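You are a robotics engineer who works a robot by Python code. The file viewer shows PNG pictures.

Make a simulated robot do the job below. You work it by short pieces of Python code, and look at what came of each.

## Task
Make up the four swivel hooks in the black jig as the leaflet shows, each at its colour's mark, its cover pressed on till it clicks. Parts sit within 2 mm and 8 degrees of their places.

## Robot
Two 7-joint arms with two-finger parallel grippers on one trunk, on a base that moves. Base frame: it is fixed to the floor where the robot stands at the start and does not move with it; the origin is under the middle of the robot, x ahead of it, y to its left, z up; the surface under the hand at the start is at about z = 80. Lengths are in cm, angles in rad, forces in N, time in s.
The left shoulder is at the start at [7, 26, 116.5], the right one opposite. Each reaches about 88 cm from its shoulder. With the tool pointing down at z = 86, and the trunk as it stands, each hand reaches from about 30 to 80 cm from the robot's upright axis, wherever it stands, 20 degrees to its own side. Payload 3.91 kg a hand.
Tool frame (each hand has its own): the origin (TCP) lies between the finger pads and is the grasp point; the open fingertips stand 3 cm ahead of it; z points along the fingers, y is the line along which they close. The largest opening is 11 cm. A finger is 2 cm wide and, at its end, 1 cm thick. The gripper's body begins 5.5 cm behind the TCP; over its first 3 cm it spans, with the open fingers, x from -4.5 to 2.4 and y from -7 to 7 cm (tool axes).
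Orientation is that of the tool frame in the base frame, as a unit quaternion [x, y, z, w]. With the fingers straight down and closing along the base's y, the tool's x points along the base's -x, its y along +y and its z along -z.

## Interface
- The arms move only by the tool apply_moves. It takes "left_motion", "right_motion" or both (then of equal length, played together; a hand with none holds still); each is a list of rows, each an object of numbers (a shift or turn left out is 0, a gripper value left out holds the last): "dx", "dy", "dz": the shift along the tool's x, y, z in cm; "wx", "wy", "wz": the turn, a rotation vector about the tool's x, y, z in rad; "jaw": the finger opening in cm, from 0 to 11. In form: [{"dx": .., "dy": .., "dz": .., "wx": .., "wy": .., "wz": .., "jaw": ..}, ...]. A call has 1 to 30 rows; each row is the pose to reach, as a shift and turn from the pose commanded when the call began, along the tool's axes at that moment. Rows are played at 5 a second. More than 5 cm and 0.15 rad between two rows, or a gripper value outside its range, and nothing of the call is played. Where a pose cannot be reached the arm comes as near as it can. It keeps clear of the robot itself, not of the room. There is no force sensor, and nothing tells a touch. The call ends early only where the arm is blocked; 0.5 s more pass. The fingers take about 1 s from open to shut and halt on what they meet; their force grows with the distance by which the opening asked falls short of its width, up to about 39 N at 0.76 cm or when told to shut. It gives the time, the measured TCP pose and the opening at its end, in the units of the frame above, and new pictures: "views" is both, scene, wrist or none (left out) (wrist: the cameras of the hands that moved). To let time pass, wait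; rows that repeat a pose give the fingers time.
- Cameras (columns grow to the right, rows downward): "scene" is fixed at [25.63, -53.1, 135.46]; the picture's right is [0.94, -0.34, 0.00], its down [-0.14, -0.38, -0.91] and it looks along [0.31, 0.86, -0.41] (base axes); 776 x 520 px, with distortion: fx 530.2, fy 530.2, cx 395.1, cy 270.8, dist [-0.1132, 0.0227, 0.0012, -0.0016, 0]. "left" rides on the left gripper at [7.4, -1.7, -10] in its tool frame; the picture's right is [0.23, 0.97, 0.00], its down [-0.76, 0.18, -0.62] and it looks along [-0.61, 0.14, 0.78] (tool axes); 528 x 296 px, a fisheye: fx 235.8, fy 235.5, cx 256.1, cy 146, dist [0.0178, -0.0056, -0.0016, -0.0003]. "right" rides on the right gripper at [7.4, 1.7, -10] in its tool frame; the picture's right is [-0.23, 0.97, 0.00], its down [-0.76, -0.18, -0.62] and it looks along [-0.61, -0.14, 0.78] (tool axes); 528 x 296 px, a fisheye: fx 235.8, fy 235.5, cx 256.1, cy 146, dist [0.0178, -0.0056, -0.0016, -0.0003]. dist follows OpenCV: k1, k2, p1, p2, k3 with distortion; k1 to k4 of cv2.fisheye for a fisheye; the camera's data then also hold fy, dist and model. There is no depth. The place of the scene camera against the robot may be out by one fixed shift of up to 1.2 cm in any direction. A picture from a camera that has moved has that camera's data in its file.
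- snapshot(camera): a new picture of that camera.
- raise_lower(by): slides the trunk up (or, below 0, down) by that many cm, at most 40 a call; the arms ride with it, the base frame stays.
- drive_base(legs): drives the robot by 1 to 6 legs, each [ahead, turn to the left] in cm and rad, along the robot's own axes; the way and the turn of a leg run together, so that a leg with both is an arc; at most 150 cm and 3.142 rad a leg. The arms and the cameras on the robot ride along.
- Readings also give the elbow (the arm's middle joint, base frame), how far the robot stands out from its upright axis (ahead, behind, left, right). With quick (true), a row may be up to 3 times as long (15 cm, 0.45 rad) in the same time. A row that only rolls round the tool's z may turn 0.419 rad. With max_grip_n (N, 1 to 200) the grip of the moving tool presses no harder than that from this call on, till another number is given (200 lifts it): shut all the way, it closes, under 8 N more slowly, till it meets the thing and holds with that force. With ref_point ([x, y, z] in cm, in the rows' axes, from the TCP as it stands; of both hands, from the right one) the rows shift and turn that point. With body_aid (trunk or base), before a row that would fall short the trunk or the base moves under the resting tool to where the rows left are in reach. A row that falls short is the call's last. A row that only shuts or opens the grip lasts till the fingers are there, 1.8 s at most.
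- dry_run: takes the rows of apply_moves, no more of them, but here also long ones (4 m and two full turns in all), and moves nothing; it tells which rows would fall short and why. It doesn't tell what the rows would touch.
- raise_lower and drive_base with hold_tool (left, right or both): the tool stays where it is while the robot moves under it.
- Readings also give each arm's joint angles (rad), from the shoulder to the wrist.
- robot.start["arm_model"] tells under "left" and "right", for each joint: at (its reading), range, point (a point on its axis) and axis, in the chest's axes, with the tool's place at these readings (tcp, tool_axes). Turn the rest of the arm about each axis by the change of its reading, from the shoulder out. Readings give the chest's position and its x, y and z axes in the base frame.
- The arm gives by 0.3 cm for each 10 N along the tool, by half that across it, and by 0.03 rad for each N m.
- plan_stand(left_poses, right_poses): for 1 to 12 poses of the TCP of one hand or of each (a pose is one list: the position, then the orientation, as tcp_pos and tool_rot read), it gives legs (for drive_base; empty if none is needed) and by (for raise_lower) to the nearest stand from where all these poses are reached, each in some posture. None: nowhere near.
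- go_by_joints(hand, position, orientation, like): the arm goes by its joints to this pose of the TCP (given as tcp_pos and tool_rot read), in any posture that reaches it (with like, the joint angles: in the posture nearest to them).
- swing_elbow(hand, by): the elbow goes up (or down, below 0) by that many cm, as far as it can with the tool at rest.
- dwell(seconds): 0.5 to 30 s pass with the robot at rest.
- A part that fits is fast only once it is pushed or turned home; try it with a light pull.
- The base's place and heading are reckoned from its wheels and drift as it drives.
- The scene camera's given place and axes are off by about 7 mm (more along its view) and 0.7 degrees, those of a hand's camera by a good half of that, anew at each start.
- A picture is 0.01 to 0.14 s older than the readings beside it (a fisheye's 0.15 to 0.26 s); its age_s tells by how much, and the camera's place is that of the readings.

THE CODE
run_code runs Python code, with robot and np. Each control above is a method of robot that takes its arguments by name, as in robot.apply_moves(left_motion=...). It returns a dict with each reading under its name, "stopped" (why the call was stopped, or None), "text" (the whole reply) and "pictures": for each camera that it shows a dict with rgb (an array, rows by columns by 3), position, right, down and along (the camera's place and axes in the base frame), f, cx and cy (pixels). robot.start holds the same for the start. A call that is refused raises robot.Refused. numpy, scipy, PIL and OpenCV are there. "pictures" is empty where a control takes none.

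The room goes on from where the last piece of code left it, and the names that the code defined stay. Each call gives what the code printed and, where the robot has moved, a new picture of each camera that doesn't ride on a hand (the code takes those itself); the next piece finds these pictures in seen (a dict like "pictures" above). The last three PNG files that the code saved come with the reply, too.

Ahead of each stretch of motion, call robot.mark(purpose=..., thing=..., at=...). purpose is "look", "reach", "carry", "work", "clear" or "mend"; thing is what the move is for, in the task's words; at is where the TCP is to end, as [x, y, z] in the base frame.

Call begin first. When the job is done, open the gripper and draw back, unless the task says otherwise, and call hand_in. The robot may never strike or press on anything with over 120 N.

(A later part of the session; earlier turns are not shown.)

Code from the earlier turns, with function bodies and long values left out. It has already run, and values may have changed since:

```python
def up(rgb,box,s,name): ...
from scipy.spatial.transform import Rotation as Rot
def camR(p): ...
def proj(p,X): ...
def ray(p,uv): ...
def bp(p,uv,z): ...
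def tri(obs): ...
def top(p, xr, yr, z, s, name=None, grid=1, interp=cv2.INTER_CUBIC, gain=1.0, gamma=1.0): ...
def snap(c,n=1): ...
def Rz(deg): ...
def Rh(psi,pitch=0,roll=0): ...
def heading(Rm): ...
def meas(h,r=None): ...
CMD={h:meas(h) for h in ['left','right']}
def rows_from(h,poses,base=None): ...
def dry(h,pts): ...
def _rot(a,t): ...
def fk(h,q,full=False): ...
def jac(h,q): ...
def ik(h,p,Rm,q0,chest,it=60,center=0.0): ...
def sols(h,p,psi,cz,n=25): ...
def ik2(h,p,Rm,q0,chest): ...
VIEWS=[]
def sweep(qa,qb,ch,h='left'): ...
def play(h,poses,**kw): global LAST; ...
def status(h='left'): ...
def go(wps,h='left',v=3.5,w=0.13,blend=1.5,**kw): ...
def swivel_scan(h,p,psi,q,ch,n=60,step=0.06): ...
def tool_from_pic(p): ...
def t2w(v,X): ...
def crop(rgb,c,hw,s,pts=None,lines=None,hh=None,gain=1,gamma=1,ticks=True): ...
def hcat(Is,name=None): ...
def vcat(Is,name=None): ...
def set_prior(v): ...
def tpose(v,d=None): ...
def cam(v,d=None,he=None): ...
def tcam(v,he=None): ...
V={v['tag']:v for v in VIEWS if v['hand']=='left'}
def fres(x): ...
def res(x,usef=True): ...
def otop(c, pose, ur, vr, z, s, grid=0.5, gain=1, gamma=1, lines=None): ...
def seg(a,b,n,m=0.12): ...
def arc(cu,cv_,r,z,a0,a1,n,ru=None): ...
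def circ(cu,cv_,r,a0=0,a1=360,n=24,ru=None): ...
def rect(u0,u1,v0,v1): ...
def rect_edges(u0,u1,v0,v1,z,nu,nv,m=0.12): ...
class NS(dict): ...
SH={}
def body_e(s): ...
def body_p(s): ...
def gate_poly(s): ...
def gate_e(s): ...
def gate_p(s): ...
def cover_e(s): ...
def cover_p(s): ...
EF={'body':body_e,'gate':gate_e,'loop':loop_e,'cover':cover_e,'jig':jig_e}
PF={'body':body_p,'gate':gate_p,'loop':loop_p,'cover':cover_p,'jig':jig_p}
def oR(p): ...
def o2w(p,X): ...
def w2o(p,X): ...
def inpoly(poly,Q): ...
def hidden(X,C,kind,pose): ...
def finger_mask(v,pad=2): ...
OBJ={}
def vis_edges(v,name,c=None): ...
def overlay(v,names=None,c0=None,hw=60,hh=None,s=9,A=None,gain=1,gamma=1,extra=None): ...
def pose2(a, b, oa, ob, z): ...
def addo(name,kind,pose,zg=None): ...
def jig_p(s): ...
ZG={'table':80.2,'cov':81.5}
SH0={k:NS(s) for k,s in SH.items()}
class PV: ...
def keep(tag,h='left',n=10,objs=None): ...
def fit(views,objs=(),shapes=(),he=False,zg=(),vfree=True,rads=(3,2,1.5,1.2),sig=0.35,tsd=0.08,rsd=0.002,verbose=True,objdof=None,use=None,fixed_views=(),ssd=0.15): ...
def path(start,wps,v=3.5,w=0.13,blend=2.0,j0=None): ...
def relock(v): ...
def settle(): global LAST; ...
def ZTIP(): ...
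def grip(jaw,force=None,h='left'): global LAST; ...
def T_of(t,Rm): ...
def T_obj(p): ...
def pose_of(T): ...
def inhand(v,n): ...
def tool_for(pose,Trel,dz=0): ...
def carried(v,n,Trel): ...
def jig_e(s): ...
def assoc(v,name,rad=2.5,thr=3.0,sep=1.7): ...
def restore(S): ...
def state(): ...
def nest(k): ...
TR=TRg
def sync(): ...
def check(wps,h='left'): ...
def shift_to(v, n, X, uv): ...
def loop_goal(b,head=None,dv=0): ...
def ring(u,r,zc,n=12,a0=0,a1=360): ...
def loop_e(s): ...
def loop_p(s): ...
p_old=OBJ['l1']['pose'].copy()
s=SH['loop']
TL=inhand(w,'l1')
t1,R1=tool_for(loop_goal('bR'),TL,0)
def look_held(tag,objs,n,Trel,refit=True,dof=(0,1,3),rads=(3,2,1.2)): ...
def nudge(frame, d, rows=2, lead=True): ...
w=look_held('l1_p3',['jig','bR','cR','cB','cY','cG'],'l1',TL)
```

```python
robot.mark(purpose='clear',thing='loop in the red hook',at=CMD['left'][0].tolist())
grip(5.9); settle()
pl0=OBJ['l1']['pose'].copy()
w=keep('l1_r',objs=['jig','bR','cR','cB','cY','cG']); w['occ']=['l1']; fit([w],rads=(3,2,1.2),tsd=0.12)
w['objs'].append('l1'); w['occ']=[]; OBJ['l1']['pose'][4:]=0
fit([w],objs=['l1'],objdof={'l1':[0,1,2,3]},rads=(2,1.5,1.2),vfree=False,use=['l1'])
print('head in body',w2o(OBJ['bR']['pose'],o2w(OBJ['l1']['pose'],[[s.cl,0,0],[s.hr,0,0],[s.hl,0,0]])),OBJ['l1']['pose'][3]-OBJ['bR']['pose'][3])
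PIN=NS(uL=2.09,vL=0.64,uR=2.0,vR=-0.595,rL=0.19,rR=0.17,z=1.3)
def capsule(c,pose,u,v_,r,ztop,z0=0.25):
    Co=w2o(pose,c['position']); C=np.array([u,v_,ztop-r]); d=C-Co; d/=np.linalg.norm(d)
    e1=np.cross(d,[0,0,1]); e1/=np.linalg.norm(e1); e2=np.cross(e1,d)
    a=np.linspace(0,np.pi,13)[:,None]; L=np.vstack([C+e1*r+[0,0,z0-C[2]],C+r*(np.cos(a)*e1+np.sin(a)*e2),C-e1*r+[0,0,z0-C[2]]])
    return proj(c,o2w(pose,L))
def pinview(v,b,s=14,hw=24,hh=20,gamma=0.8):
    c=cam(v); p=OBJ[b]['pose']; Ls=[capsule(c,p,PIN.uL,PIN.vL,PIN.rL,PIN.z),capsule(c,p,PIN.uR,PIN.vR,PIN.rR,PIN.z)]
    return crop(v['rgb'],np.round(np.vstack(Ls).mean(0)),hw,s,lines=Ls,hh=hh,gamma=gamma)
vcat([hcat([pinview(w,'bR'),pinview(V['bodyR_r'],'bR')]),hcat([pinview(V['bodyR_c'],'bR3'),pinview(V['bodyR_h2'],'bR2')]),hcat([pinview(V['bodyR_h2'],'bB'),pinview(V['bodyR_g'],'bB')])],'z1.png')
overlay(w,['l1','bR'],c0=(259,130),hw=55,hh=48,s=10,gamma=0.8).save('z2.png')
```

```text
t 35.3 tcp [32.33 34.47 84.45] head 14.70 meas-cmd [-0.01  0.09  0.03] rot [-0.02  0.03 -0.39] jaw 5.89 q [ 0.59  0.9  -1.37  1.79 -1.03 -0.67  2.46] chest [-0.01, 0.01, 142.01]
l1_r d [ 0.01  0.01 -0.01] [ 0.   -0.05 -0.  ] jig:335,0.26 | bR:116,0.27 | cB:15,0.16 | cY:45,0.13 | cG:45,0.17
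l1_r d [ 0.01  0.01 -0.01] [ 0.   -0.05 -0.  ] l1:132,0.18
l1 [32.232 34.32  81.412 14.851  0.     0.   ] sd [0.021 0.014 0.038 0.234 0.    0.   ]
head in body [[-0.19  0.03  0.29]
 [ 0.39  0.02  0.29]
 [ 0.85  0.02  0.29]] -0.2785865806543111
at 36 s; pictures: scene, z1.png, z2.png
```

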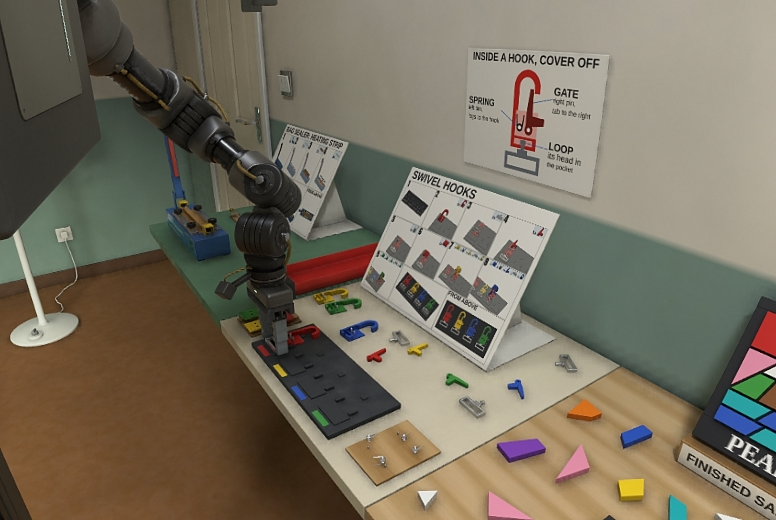

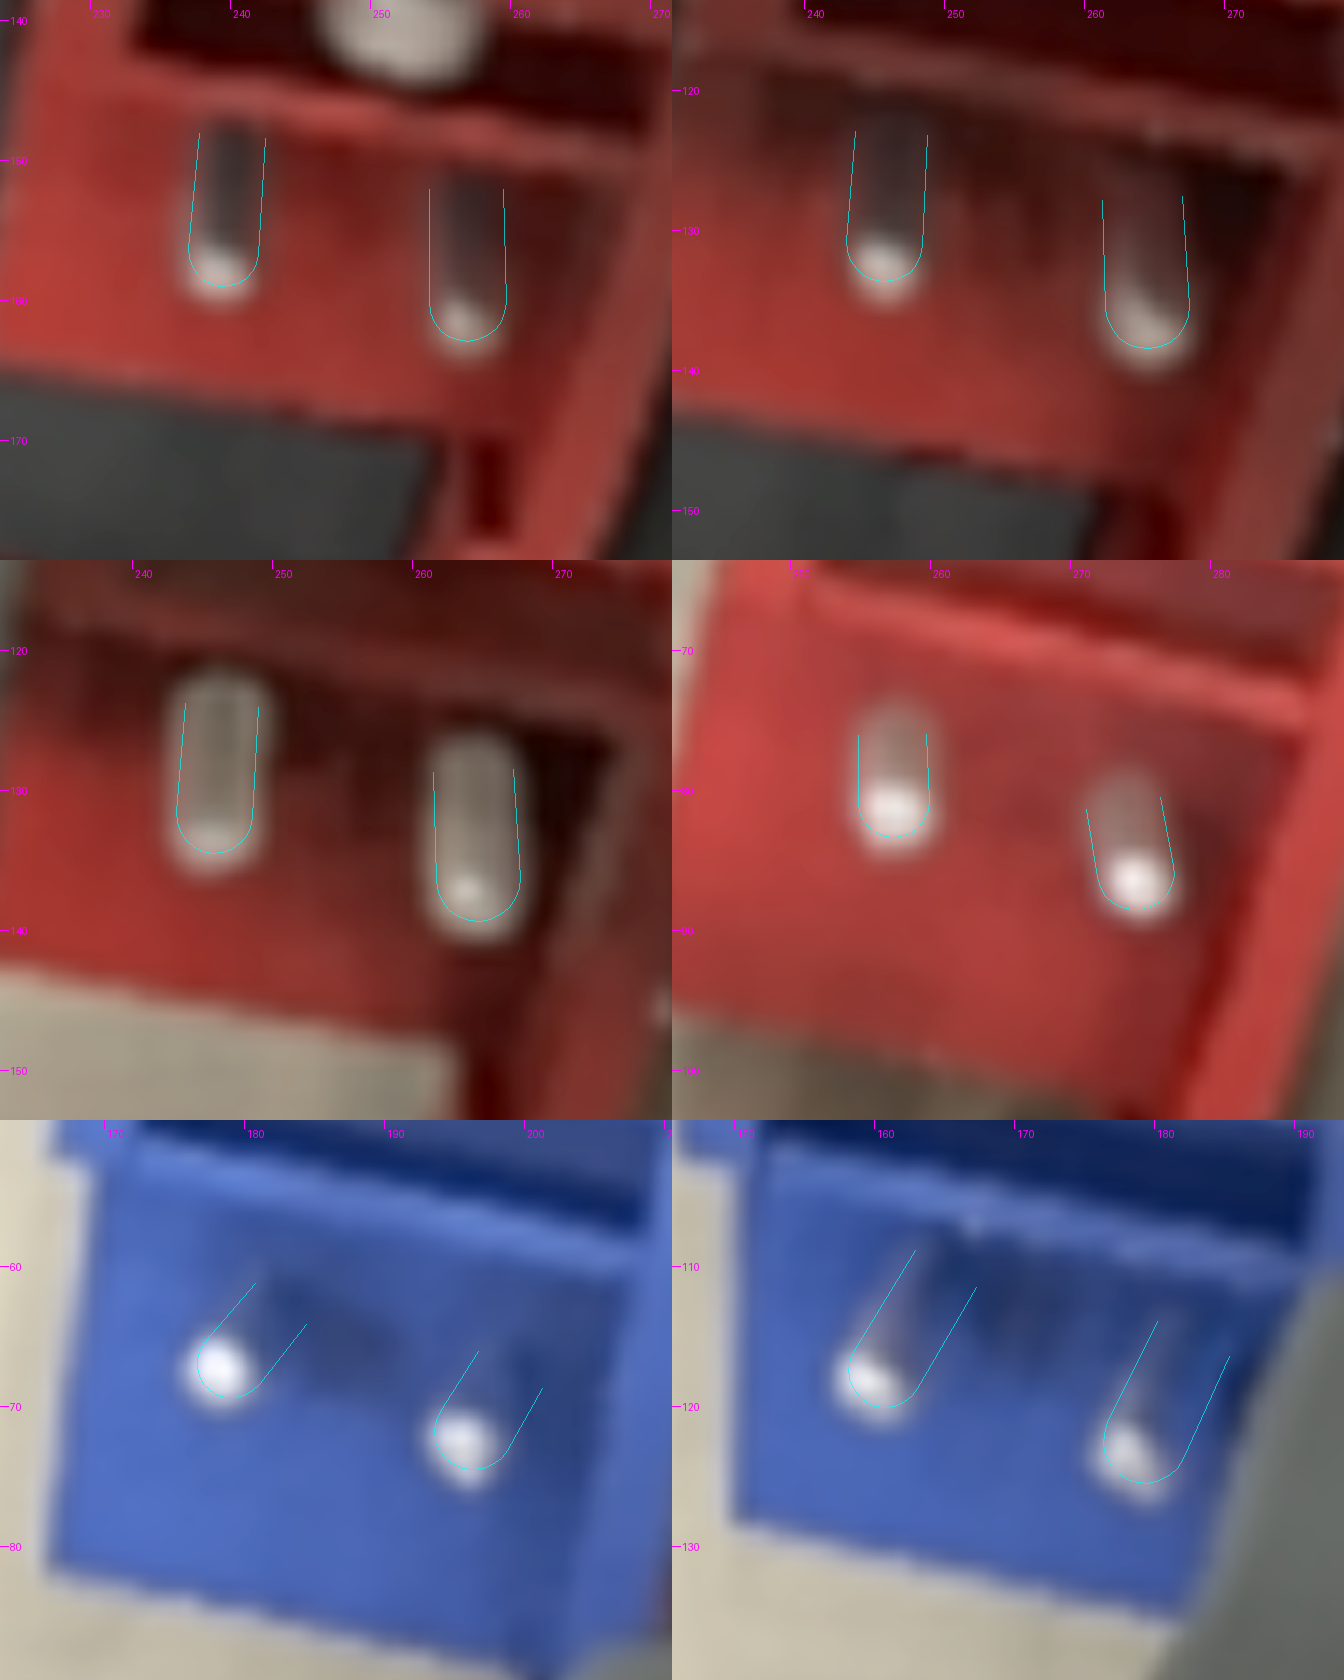

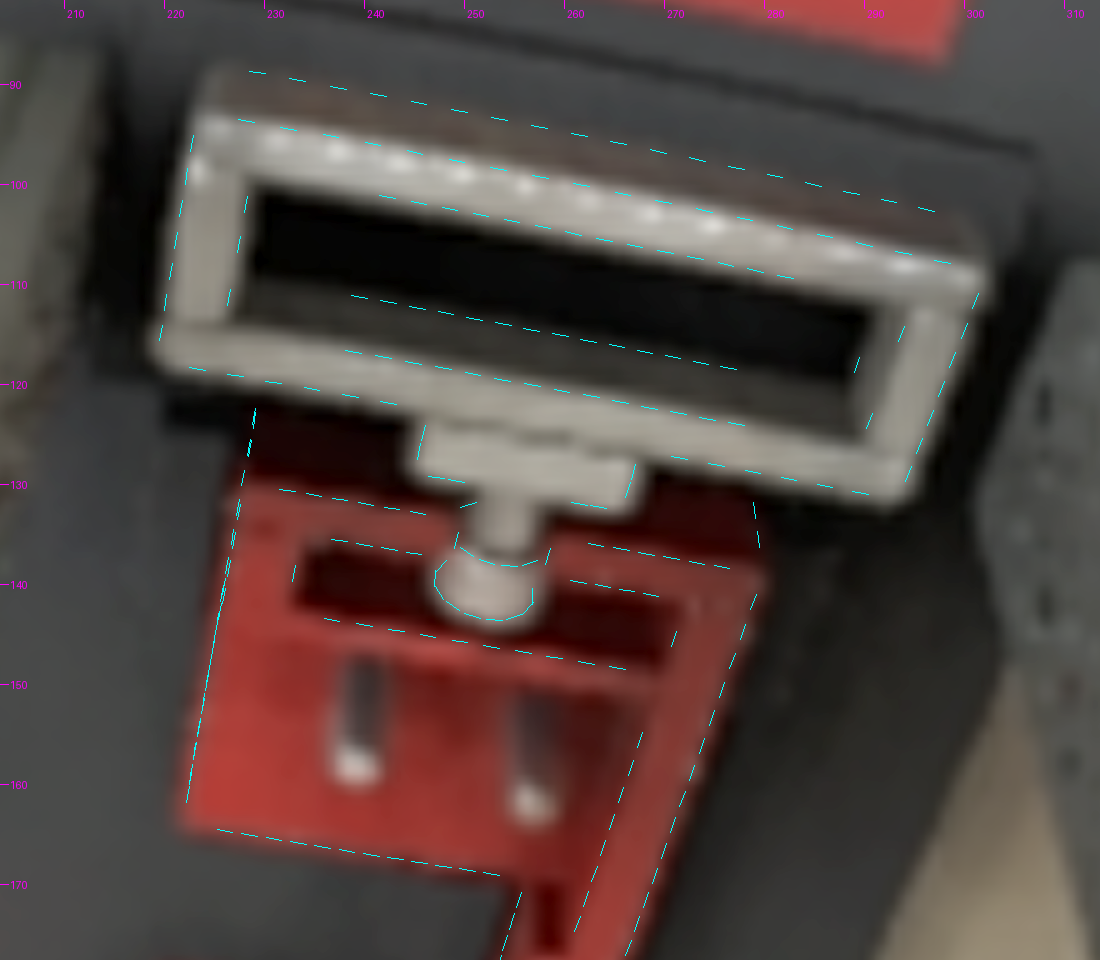

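```python
PIN.update(z=1.39,uL=2.1,vL=0.645,uR=2.0,vR=-0.6)
NF=[0]
def freeze(n):
    NF[0]+=1; m=f'{n}_{NF[0]}'; OBJ[m]=dict(kind=OBJ[n]['kind'],pose=OBJ[n]['pose'].copy(),zg=OBJ[n]['zg'])
    for v in VIEWS:
        for key in ['objs','occ']:
            if key in v: v[key]=[(m if x==n else x) for x in v[key]]
    return m
# views in which the red body was still in the hand must not see the placed one
for t in ['bodyR_p1','bodyR_p2']:
    V[t]['objs']=[x for x in V[t]['objs'] if x!='bR']; addo('bR_'+t,'body',pose_of(T_of(*tpose(V[t]))@TR)); V[t]['occ']=['bR_'+t]
vs=[V[t] for t in ['start','in3','bodyR_h2','bodyR_g','bodyR_p1','bodyR_r','l1_h','l1_r']]
V['l1_h']['objs']=['jig','gR','gY']
stat=['bB','bG','bY','gR','gY','l3','cR','cB','cY','cG','jig','bR0','bR2','bR','l1']
FIXED={('cover','T')}; SH0['jig']['pH']=0.28
fit(vs,objs=stat,shapes=['body','gate','cover','jig'],he=True,zg=['table','cov'],rads=(1.5,1.2,1.2),verbose=2)
zt=ZG['table']; w=V['l1_r']
relock(w); c0,Rc0=CMD['left']; pg=OBJ['gR']['pose']
G=o2w(pg,[2.5,0.03,ZTIP()+1.5])
wps=[(c0+[0,0,2.8],Rc0,None,1.8),(G+[0,0,1.8],pg[3]-1,2.4,3.8),(G,pg[3]-1,None,1.5)]
if check(wps):
    robot.mark(purpose='reach',thing='red gate',at=G.tolist())
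    go(wps); settle()
    w=keep('gR_h',objs=['jig','gR','gY','l3','bB','gG','bG'])
    fit([w],rads=(4,3,2,1.2),tsd=0.12,use=['jig','gR','gY','bB','bG'])
    overlay(w,c0=(250,95),hw=230,hh=95,s=4).save('z2.png')
```

```text
start d [-0.02  0.02  0.02] [ 0.08  0.01 -0.04] bR0:93,0.23 | bB:91,0.28 | bG:132,0.19 | bY:129,0.31 | gR:56,0.16 | cR:92,0.22 | cB:80,0.26 | jig:308,0.19
in3 d [0.11 0.13 0.26] [ 0.52 -0.6   0.07] bR0:119,0.25 | bB:105,0.26 | bG:128,0.17 | bY:126,0.16 | l3:35,0.48 | cR:68,0.20 | cB:68,0.24 | cY:55,0.14 | cG:68,0.08 | jig:235,0.27
bodyR_h2 d [-0.08 -0.01  0.  ] [-0.03  0.    0.05] bR2:175,0.20 | bB:88,0.12 | bG:70,0.17 | bY:90,0.12 | gR:85,0.16 | gY:82,0.19 | l3:128,0.46 | cR:56,0.12 | cB:68,0.17 | cG:21,0.57 | jig:17,0.19
bodyR_g d [0.05 0.05 0.01] [-0.04  0.08 -0.03] bR2:165,0.21 | bB:60,0.15 | bG:26,0.30 | bY:62,0.13 | gR:85,0.14 | gY:39,0.14 | l3:50,0.26 | cR:56,0.17 | cB:56,0.19 | jig:52,0.16
bodyR_p1 d [-0.01 -0.01  0.  ] [-0.01 -0.06  0.03] jig:388,0.17 | cR:24,0.13 | cB:44,0.19 | cY:68,0.10 | cG:47,0.13
bodyR_r d [-0.01 -0.06 -0.06] [ 0.02  0.03 -0.06] jig:362,0.16 | cR:7,0.11 | cB:41,0.19 | cY:68,0.12 | cG:47,0.18 | bR:157,0.28
l1_h d [ 0.02 -0.06  0.01] [-0.07 -0.02 -0.02] jig:243,0.25 | gR:44,0.23 | gY:30,0.14
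l1_r d [ 0.02  0.04 -0.01] [ 0.02 -0.05  0.05] jig:389,0.18 | bR:116,0.22 | cB:16,0.16 | cY:44,0.11 | cG:45,0.13 | l1:97,0.16
HE [-0.169 -0.155  0.209] [-0.111 -0.398  0.172] sd [0.051 0.025 0.241 0.054 0.068 0.101] {'w': 0.983, 'z': 2.891, 'g': 0.133}
{'table': (80.245, 0.244), 'cov': (81.836, 0.244)}
body {'W': 1.686, 'H': 1.08, 'Hf': 0.279, 'tw': 0.319, 'p1': 0.965, 'p2': 1.15, 'wl': 1.266, 'wr': 1.266, 'sl': 0.293, 'Lb': 3.78, 'si': 1.029, 'uc': 6.056, 'ru': 1.712, 'ri': 1.038, 'ut': 5.631, 'Hh': 1.052}
gate {'H': 0.741, 'ro': 0.513, 'rh': 0.216, 'L': 4.005, 'wt': 0.221, 'l1': 0.491, 'r1': 0.332, 'ta': 0.373, 'tb': 0.629, 'tc': 1.321, 'td': 1.408, 'tv': 1.859}
cover {'W': 1.688, 'L': 3.756, 'T': 0.15, 'u1': 2.077, 'v1': 0.633, 'u2': 1.979, 'v2': -0.596, 'r': 0.244}
jig {'T': 0.917, 'u0': -4.837, 'u1': 8.437, 'v0': 4.058, 'v1': -26.875, 'pit': 7.597, 'ri': 1.783, 'ro': 2.256, 'ra': -0.028, 'rb': 1.491, 'rH': 0.607, 'sa': 3.825, 'sb': 4.838, 'sw': 0.458, 'sH': 0.301, 'pa': -0.115, 'pb': -2.922, 'pw': 2.761, 'pH': 0.299, 'sv': 0.379, 'ma': -4.317, 'mb': -3.334, 'mw': 1.995}
bB [45.683 34.617 80.245 18.121  0.     0.   ] sd [0.054 0.042 0.    0.206 0.    0.   ]
bG [44.978 46.265 80.245  7.235  0.     0.   ] sd [0.058 0.05  0.    0.237 0.    0.   ]
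bY [43.518 51.54  80.245 10.375  0.     0.   ] sd [0.061 0.055 0.    0.242 0.    0.   ]
gR [48.159 25.753 80.245 26.151  0.     0.   ] sd [0.058 0.047 0.    0.341 0.    0.   ]
gY [56.001 25.489 80.245 14.555  0.     0.   ] sd [0.065 0.054 0.    0.504 0.    0.   ]
l3 [ 55.969  30.527  80.245 182.939   0.      0.   ] sd [0.062 0.052 0.    0.375 0.    0.   ]
cR [33.429 43.859 81.836 13.431  0.     0.   ] sd [0.055 0.048 0.    0.279 0.    0.   ]
cB [32.848 49.018 81.836 15.166  0.     0.   ] sd [0.058 0.053 0.    0.304 0.    0.   ]
cY [27.838 42.156 81.836 15.295  0.     0.   ] sd [0.056 0.051 0.    0.278 0.    0.   ]
cG [27.24  47.467 81.836 15.284  0.     0.   ] sd [0.06  0.057 0.    0.397 0.    0.   ]
jig [33.771 34.694 81.163 15.281  0.     0.   ] sd [0.069 0.044 0.    0.103 0.    0.   ]
bR0 [46.554 40.429 80.245 20.946  0.     0.   ] sd [0.057 0.046 0.    0.306 0.    0.   ]
bR2 [43.695 39.515 80.245 21.287  0.     0.   ] sd [0.053 0.042 0.    0.148 0.    0.   ]
bR [33.723 34.708 81.163 15.157  0.     0.   ] sd [0.053 0.043 0.    0.163 0.    0.   ]
l1 [32.242 34.345 81.421 14.874  0.     0.   ] sd [0.06  0.046 0.246 0.273 0.    0.   ]
relock [0.02 0.   0.05] [ 0.06  0.03 -0.27]
t 38.3 tcp [50.39 26.79 84.42] head 25.07 meas-cmd [-0.   -0.09 -0.22] rot [ 0.36 -0.04 -0.08] jaw 3.26 q [ 0.86  0.49 -1.33  1.15 -1.17 -0.5   2.48] chest [-0.02, -0.01, 141.92]
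gR_h d [0.05 0.01 0.09] [-0.1   0.05  0.03] jig:84,0.11 | gR:64,0.36 | bB:139,0.13 | bG:81,0.12
at 39 s; pictures: scene, z2.png
```

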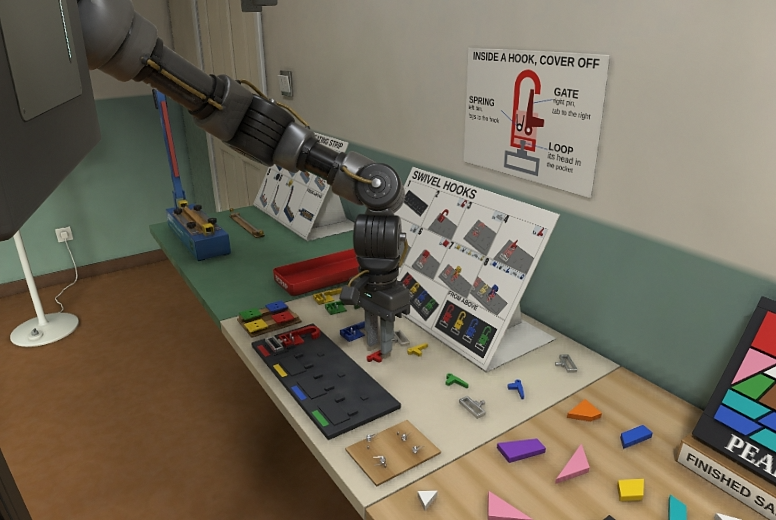

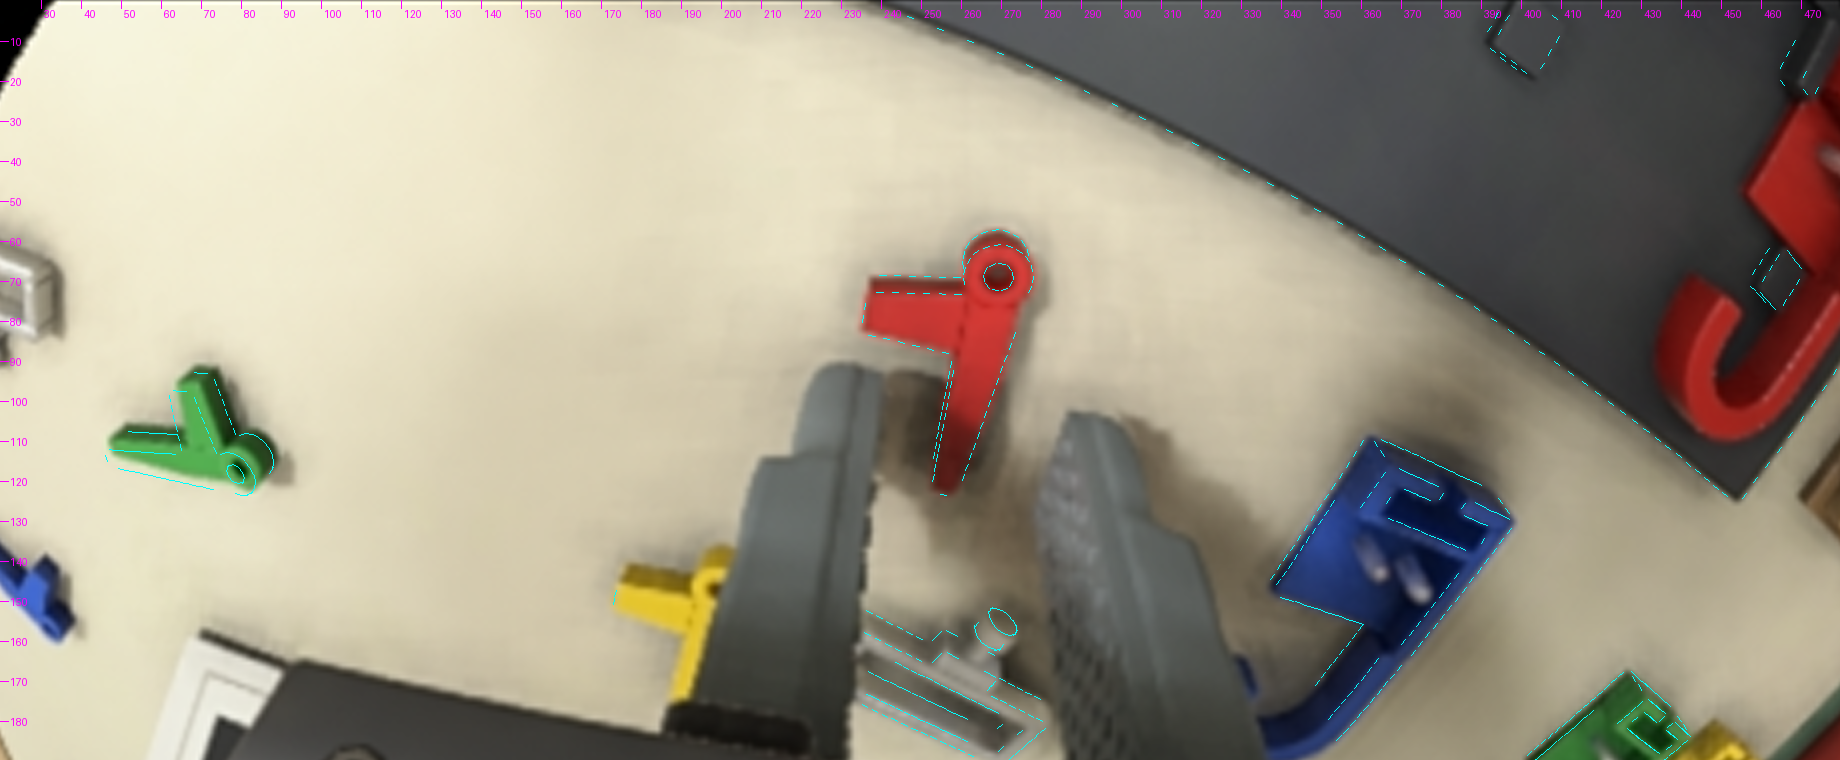

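```python
w['objs']=['jig','gR','bB','bG','gG','gY']; shift_to(w,'gG',[0,0,.74],(79.5,116.5))
fit([w],objs=['gR','gG'],rads=(2.5,1.5,1.2),tsd=0.12)
print(w['jaw'],tpose(w)[0]-CMD['left'][0])
relock(w); pg=OBJ['gR']['pose']; G=o2w(pg,[2.55,0.04,ZTIP()+0.2])
robot.mark(purpose='reach',thing='red gate',at=G.tolist())
go([(G+[0,0,0.85],pg[3]-1,None,0.5),(G,pg[3]-1,None,0.5)],blend=1); settle()
w=keep('gR_g',objs=['jig','gR','bB','bG','gG','gY']); fit([w],rads=(3,2,1.2),tsd=0.12)
print(w['jaw'],'tcp in gate',w2o(pg,tpose(w)[0]))
s=SH['fing']; tips=[[xx*s.w,sg*(w['jaw']/2+s.g),s.z] for xx in[1,-1] for sg in[1,-1]]
overlay(w,['gR'],c0=(259,105),hw=50,hh=45,s=11,extra=proj(tcam(w),tips)).save('z1.png')
```

```text
gR_h d [0.04 0.01 0.09] [-0.09  0.05  0.02] jig:84,0.09 | gR:64,0.29 | bB:139,0.13 | bG:81,0.15 | gG:87,0.20
gR [48.151 25.753 80.245 25.898  0.     0.   ] sd [0.014 0.019 0.    0.36  0.    0.   ]
gG [ 59.557  15.79   80.245 -63.982   0.      0.   ] sd [0.049 0.038 0.    0.407 0.    0.   ]
2.65 [ 0.07 -0.03 -0.06]
relock [ 0.07 -0.03 -0.06] [ 0.08  0.11 -0.05]
t 40.3 tcp [50.52 26.86 83.44] head 25.07 meas-cmd [ 0.09 -0.04  0.1 ] rot [0.09 0.14 0.17] jaw 2.4 q [ 0.85  0.48 -1.33  1.1  -1.14 -0.49  2.44] chest [-0.05, 0.03, 141.92]
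gR_g d [ 0.02  0.01 -0.09] [-0.03  0.04  0.  ] jig:75,0.13 | gR:61,0.42 | bB:141,0.15 | bG:71,0.09 | gG:86,0.23 | gY:5,0.28
2.4 tcp in gate [2.61 0.05 3.13]
at 41 s; pictures: scene, z1.png
```

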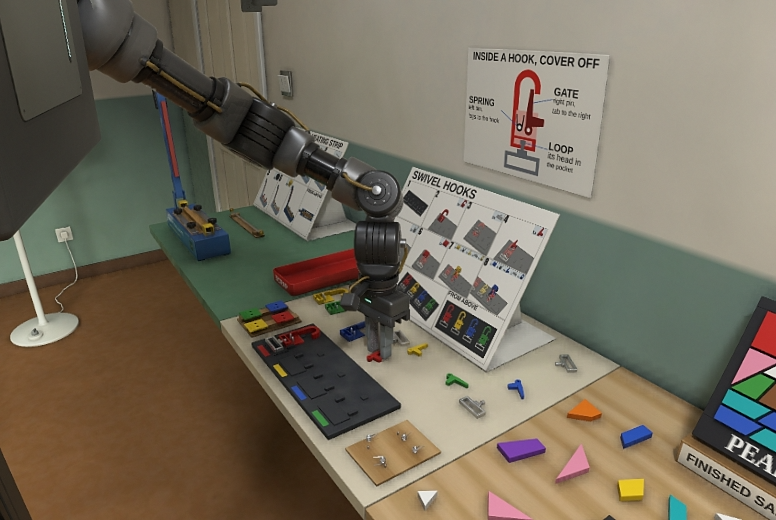

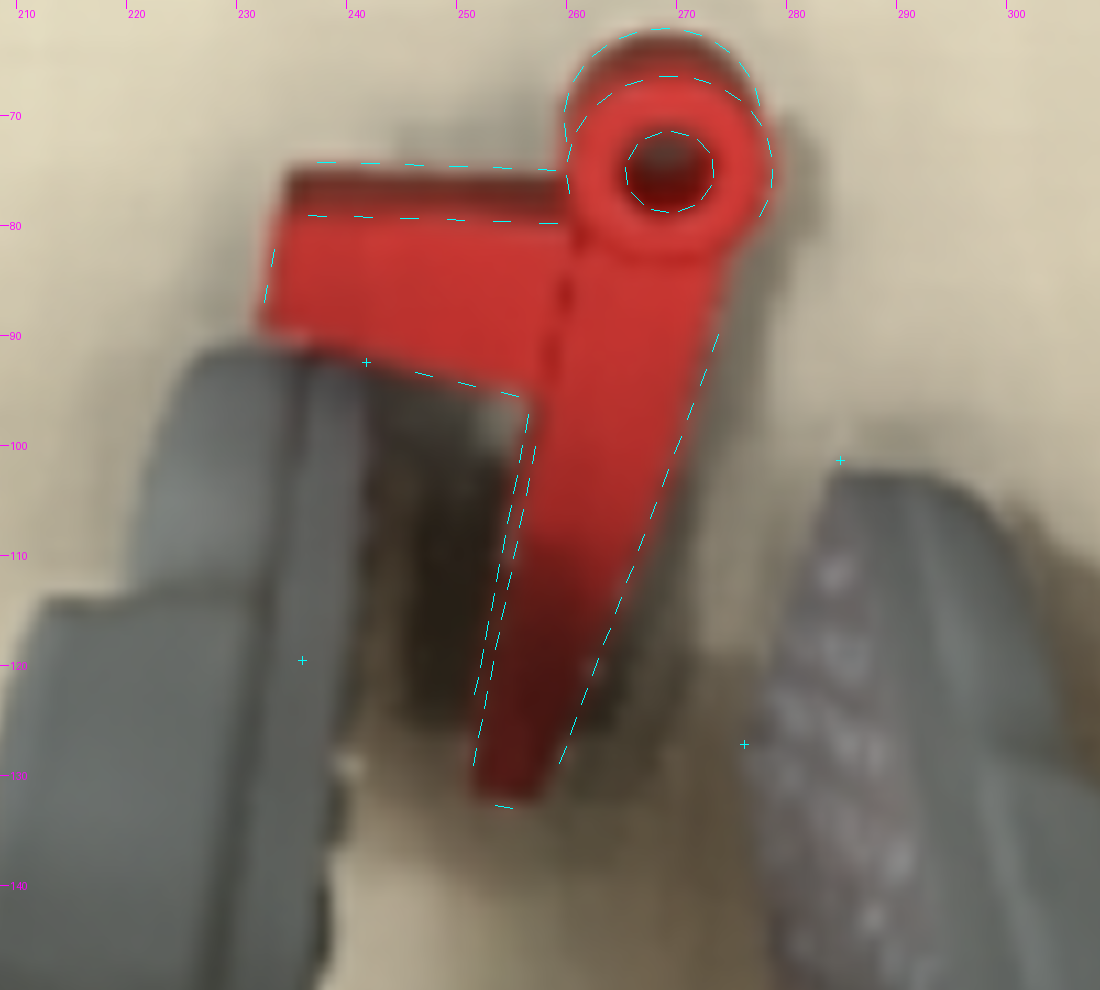

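```python
c0,Rc0=CMD['left']; c1=c0+Rz(pg[3])@[-0.13,0,-0.02]
play('left',[(c1,Rc0,None),(c1,Rc0,0.0)],max_grip_n=18); status(); settle()
freeze('gR')
w=keep('gR_c',objs=['jig','bB','bG','gG','gY']); w['occ']=['gR']; fit([w],rads=(3,2,1.2),tsd=0.12); print(tpose(w)[0]-CMD['left'][0])
w['objs'].append('gR'); w['occ']=[]; fit([w],objs=['gR'],rads=(2.5,1.5,1.2),vfree=False,use=['gR'])
print(w['jaw'],'tcp in gate',w2o(OBJ['gR']['pose'],tpose(w)[0]),heading(tpose(w)[1])-OBJ['gR']['pose'][3])
tips=[[xx*s.w,sg*(w['jaw']/2+s.g),s.z] for xx in[1,-1] for sg in[1,-1]]
overlay(w,['gR'],c0=(259,105),hw=50,hh=45,s=11,extra=proj(tcam(w),tips)).save('z1.png')
```

```text
t 42.3 tcp [50.21 26.88 83.32] head 25.18 meas-cmd [-0.1   0.03  0.  ] rot [0.09 0.14 0.28] jaw 0.68 q [ 0.85  0.48 -1.33  1.1  -1.14 -0.49  2.45] chest [-0.06, 0.01, 141.92]
gR_c d [ 0.11 -0.04  0.05] [-0.04  0.01 -0.04] jig:77,0.14 | bB:150,0.14 | bG:67,0.08 | gG:86,0.19 | gY:41,0.31
[0.05 0.03 0.06]
gR_c d [ 0.11 -0.04  0.05] [-0.04  0.01 -0.04] gR:49,0.46
gR [48.107 25.748 80.245 24.656  0.     0.   ] sd [0.011 0.011 0.    0.6   0.    0.   ]
0.67 tcp in gate [2.52 0.08 3.13] 0.5190371506492966
at 43 s; pictures: scene, z1.png
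```

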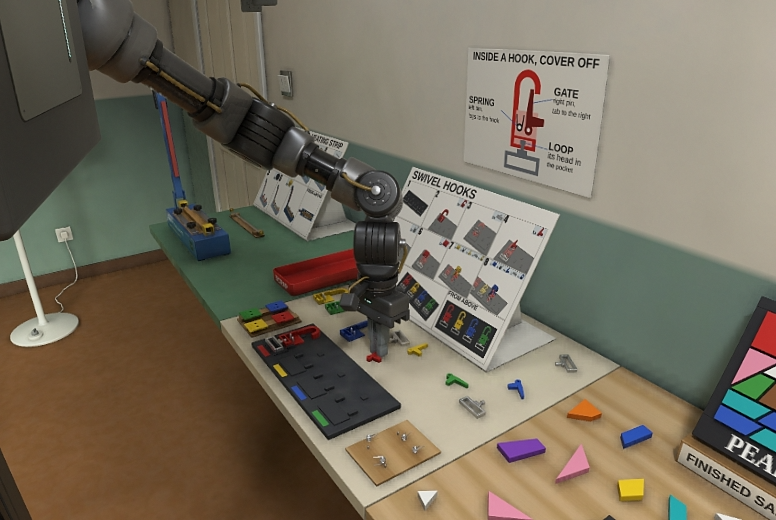

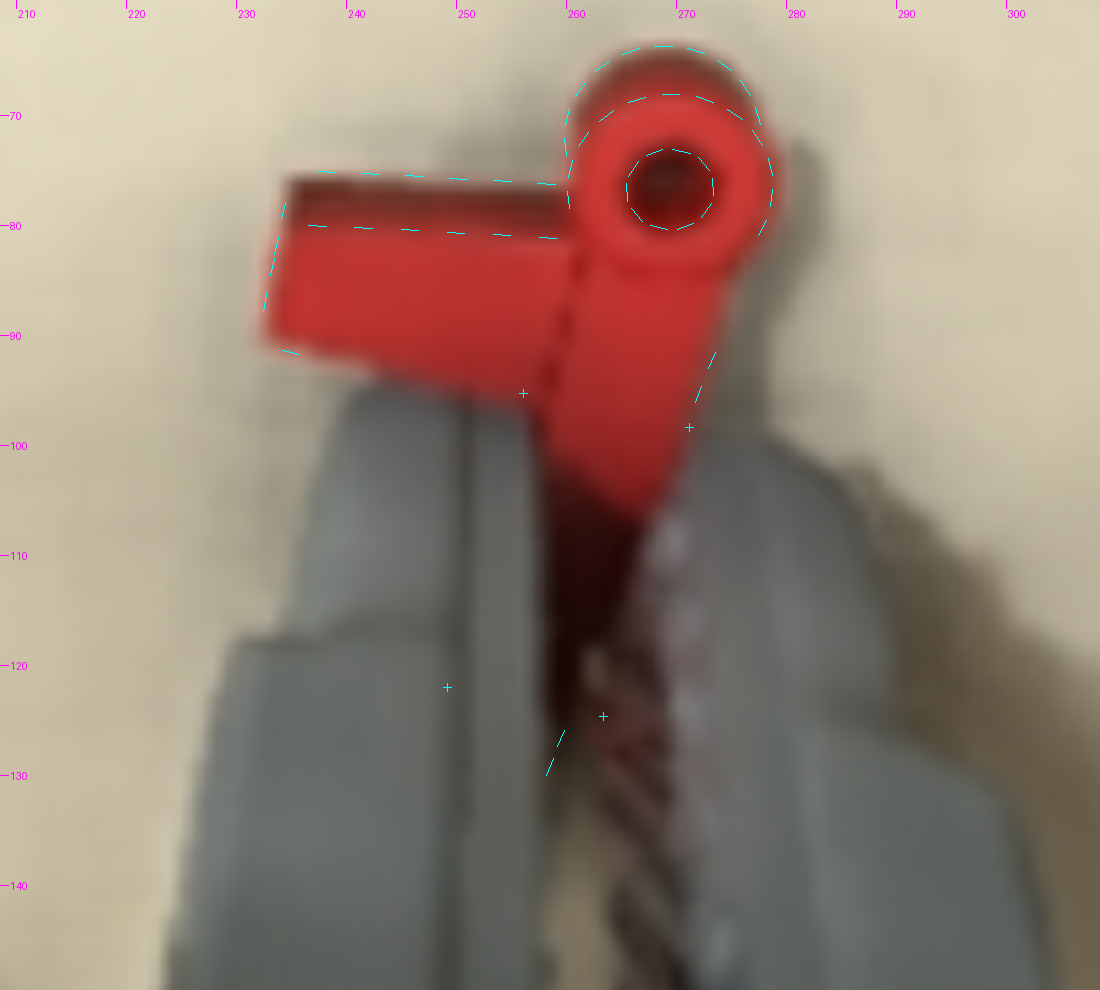

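```python
TG=inhand(w,'gR'); freeze('gR'); freeze('l1') if False else None
def gate_goal(b,yaw=-1.5):
    p=OBJ[b]['pose']; return np.array([*o2w(p,[PIN.uR,PIN.vR,SH['body'].Hf]),p[3]+yaw,0,0])
relock(w); c0,Rc0=CMD['left']
t1,R1=tool_for(gate_goal('bR'),TG,1.4)
wps=[(c0+[0,0,3.3],Rc0,None,2.0),(t1+[0,0,1.0],R1,None,3.2),(t1,R1,None,0.8)]
if check(wps):
    robot.mark(purpose='carry',thing='red gate onto the right pin',at=(t1-[0,0,1.4]).tolist())
    go(wps); settle()
    w=look_held('gR_p1',['jig','bR','l1','cR','cB','cY','cG'],'gR',TG)
    print('gate in body',w2o(OBJ['bR']['pose'],OBJ['gR']['pose'][:3]),OBJ['gR']['pose'][3:]-OBJ['bR']['pose'][3:])
    overlay(w,['gR','bR','l1'],c0=(259,85),hw=60,hh=60,s=10,gamma=0.8).save('z1.png')
```

```text
relock [0.05 0.03 0.06] [0.02 0.19 0.28]
t 45.2 tcp [38.16 35.42 85.87] head 14.01 meas-cmd [-0.08  0.09 -0.11] rot [ 0.19 -0.27 -0.17] jaw 0.67 q [ 0.7   0.86 -1.34  1.66 -1.12 -0.57  2.41] chest [-0.04, 0.03, 141.92]
gR_p1 d [0.09 0.02 0.02] [-0.02  0.02  0.06] jig:237,0.24 | bR:82,0.32 | l1:47,0.45 | cR:68,0.18 | cB:46,0.26 | cY:56,0.17 | cG:54,0.18
true-cmd [-0.01  0.01 -0.07] [ 0.14 -0.24 -0.08]
slip in grip [ 0.   -0.01  0.  ] [0.04 0.   0.  ] n 46
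gate in body [ 2.   -0.59  1.59] [-1.54  0.08 -0.27]
at 46 s; pictures: scene, z1.png
```

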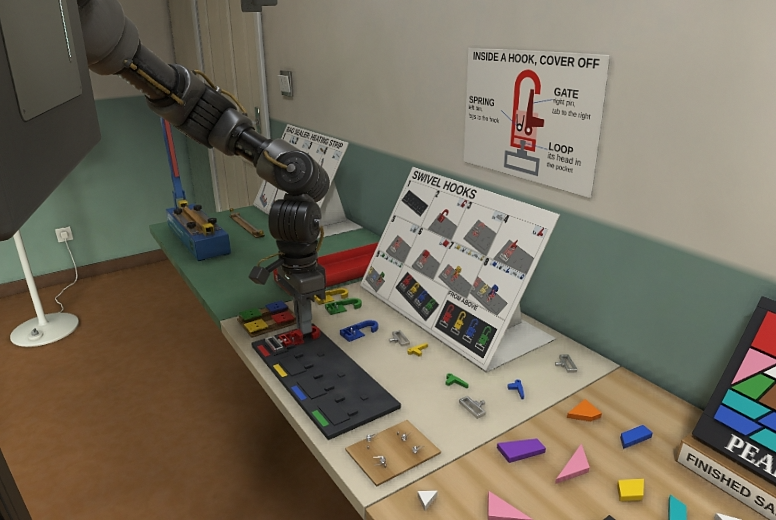

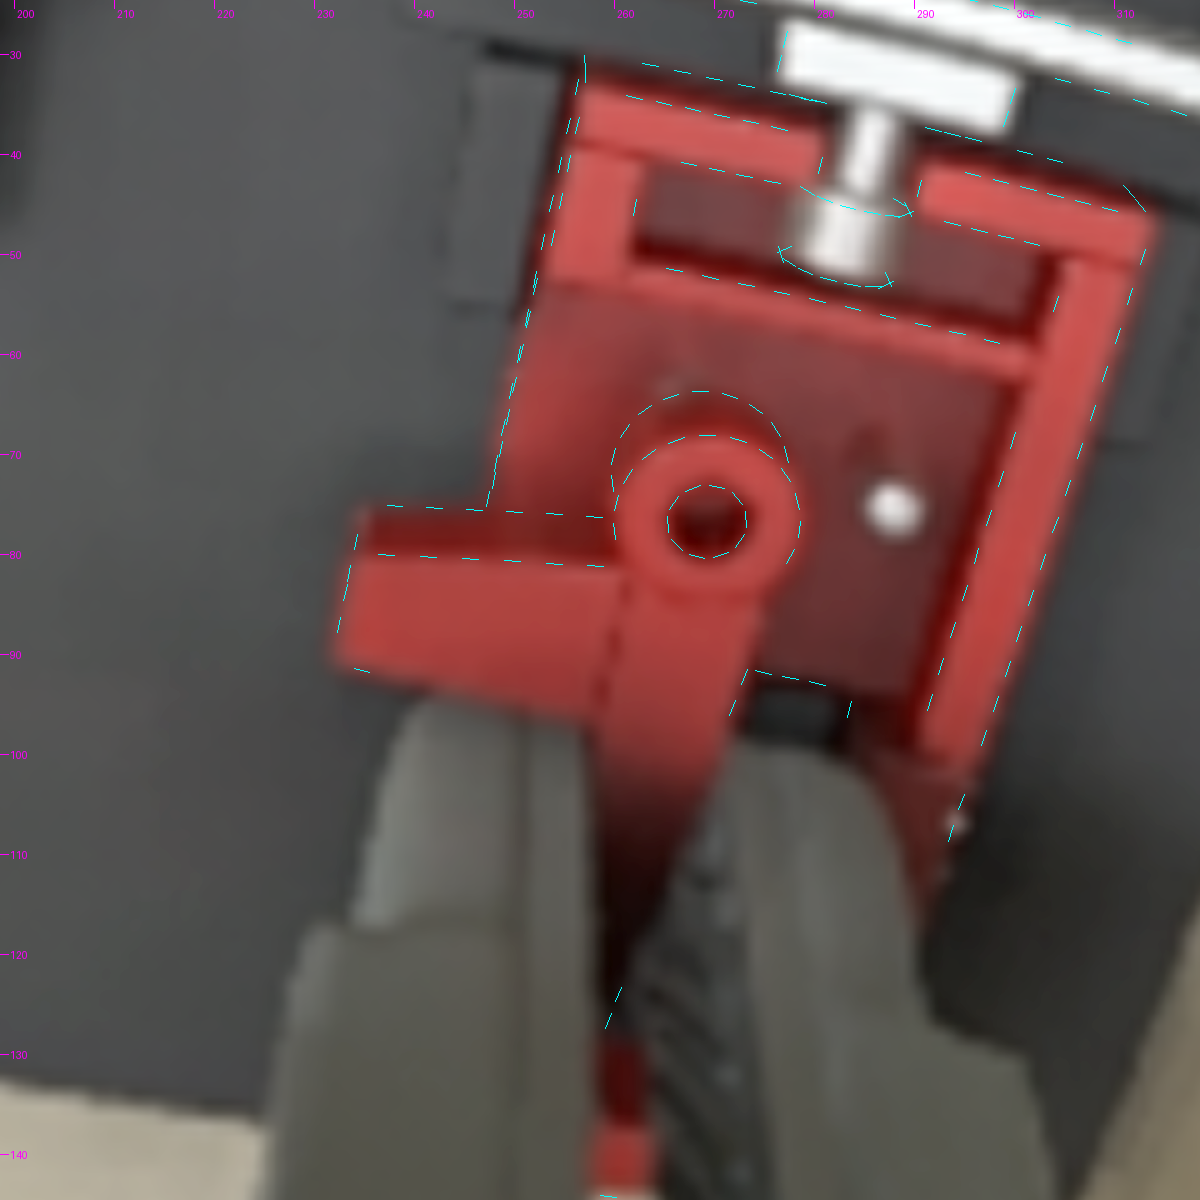

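```python
nudge(OBJ['bR']['pose'],[0,-0.01,-1.29],rows=5); settle()
w=look_held('gR_p2',['jig','bR','l1','cR','cB','cY','cG'],'gR',TG)
print('gate in body',w2o(OBJ['bR']['pose'],OBJ['gR']['pose'][:3]),OBJ['gR']['pose'][3:]-OBJ['bR']['pose'][3:])
overlay(w,['gR','bR','l1'],c0=(259,85),hw=60,hh=60,s=10,gamma=0.8).save('z1.png')
```

```text
t 47.0 tcp [38.18 35.37 84.73] head 14.01 meas-cmd [-0.06  0.05  0.04] rot [ 0.19 -0.27 -0.17] jaw 0.67 q [ 0.7   0.85 -1.37  1.62 -1.06 -0.56  2.38] chest [0.07, 0.02, 142.03]
gR_p2 d [-0.01  0.03 -0.06] [-0.01 -0.01  0.03] jig:243,0.24 | bR:75,0.46 | l1:55,0.65 | cR:68,0.27 | cB:43,0.23 | cY:56,0.08 | cG:56,0.16
true-cmd [-0.04  0.04 -0.05] [ 0.13 -0.25 -0.09]
slip in grip [-0.02  0.    0.  ] [0.8 0.  0. ] n 44
gate in body [ 1.97 -0.55  0.33] [-0.8   0.07 -0.27]
at 47 s; pictures: scene, z1.png
```

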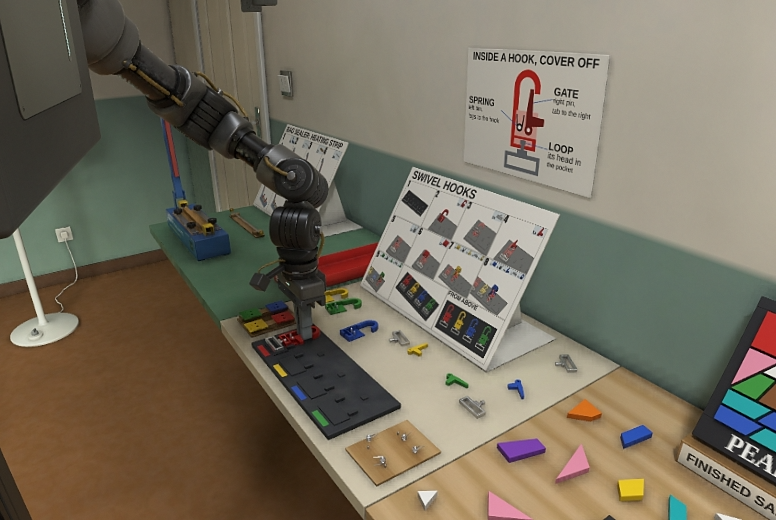

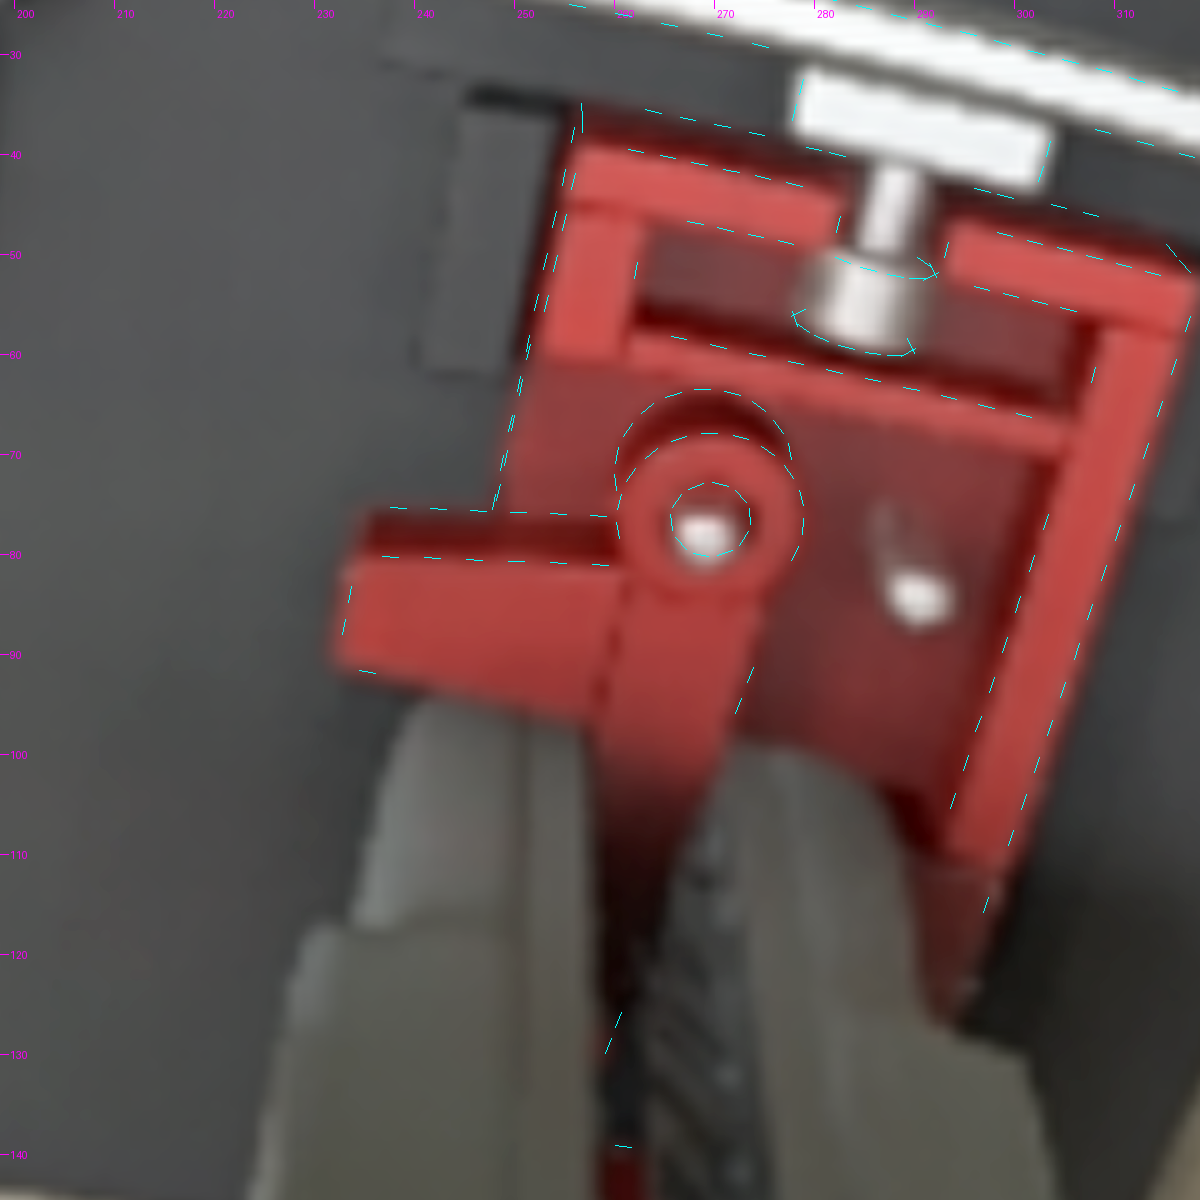

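```python
c0,Rc0=CMD['left']; pb_=OBJ['bR']['pose']
robot.mark(purpose='clear',thing='red gate',at=(c0+[0,0,3]).tolist())
c1=c0+Rz(pb_[3])@[0,-0.07,-0.02]
play('left',[(c1,Rc0,1.05),(c1,Rc0,1.05)]); status()
addo('gR_h','gate',OBJ['gR']['pose']); 
for t in ['gR_p1','gR_p2']:
    addo('g_'+t,'gate',pose_of(T_of(*tpose(V[t]))@TG)); V[t]['occ']=['g_'+t]
rv=[v for v in VIEWS if v['hand']=='right'][0]
Sx=snap('scene',8)
hcat([top(cam(V['start']),(37,52),(-5,9),zt+1,40,None,1),top(rv,(37,52),(-5,9),zt+1,40,None,1),top(cam(V['gR_p2']),(37,52),(-5,9),zt+1,40,None,1)],'z1.png')
crop(Sx['rgb'],(393,452),50,14,hh=36).save('z2.png')
```

```text
t 48.0 tcp [38.13 35.44 84.54] head 14.01 meas-cmd [-0.13  0.19 -0.13] rot [ 0.19 -0.27 -0.17] jaw 1.08 q [ 0.69  0.85 -1.37  1.62 -1.06 -0.56  2.38] chest [0.09, 0.04, 142.02]
at 48 s; pictures: scene, z1.png, z2.png
```

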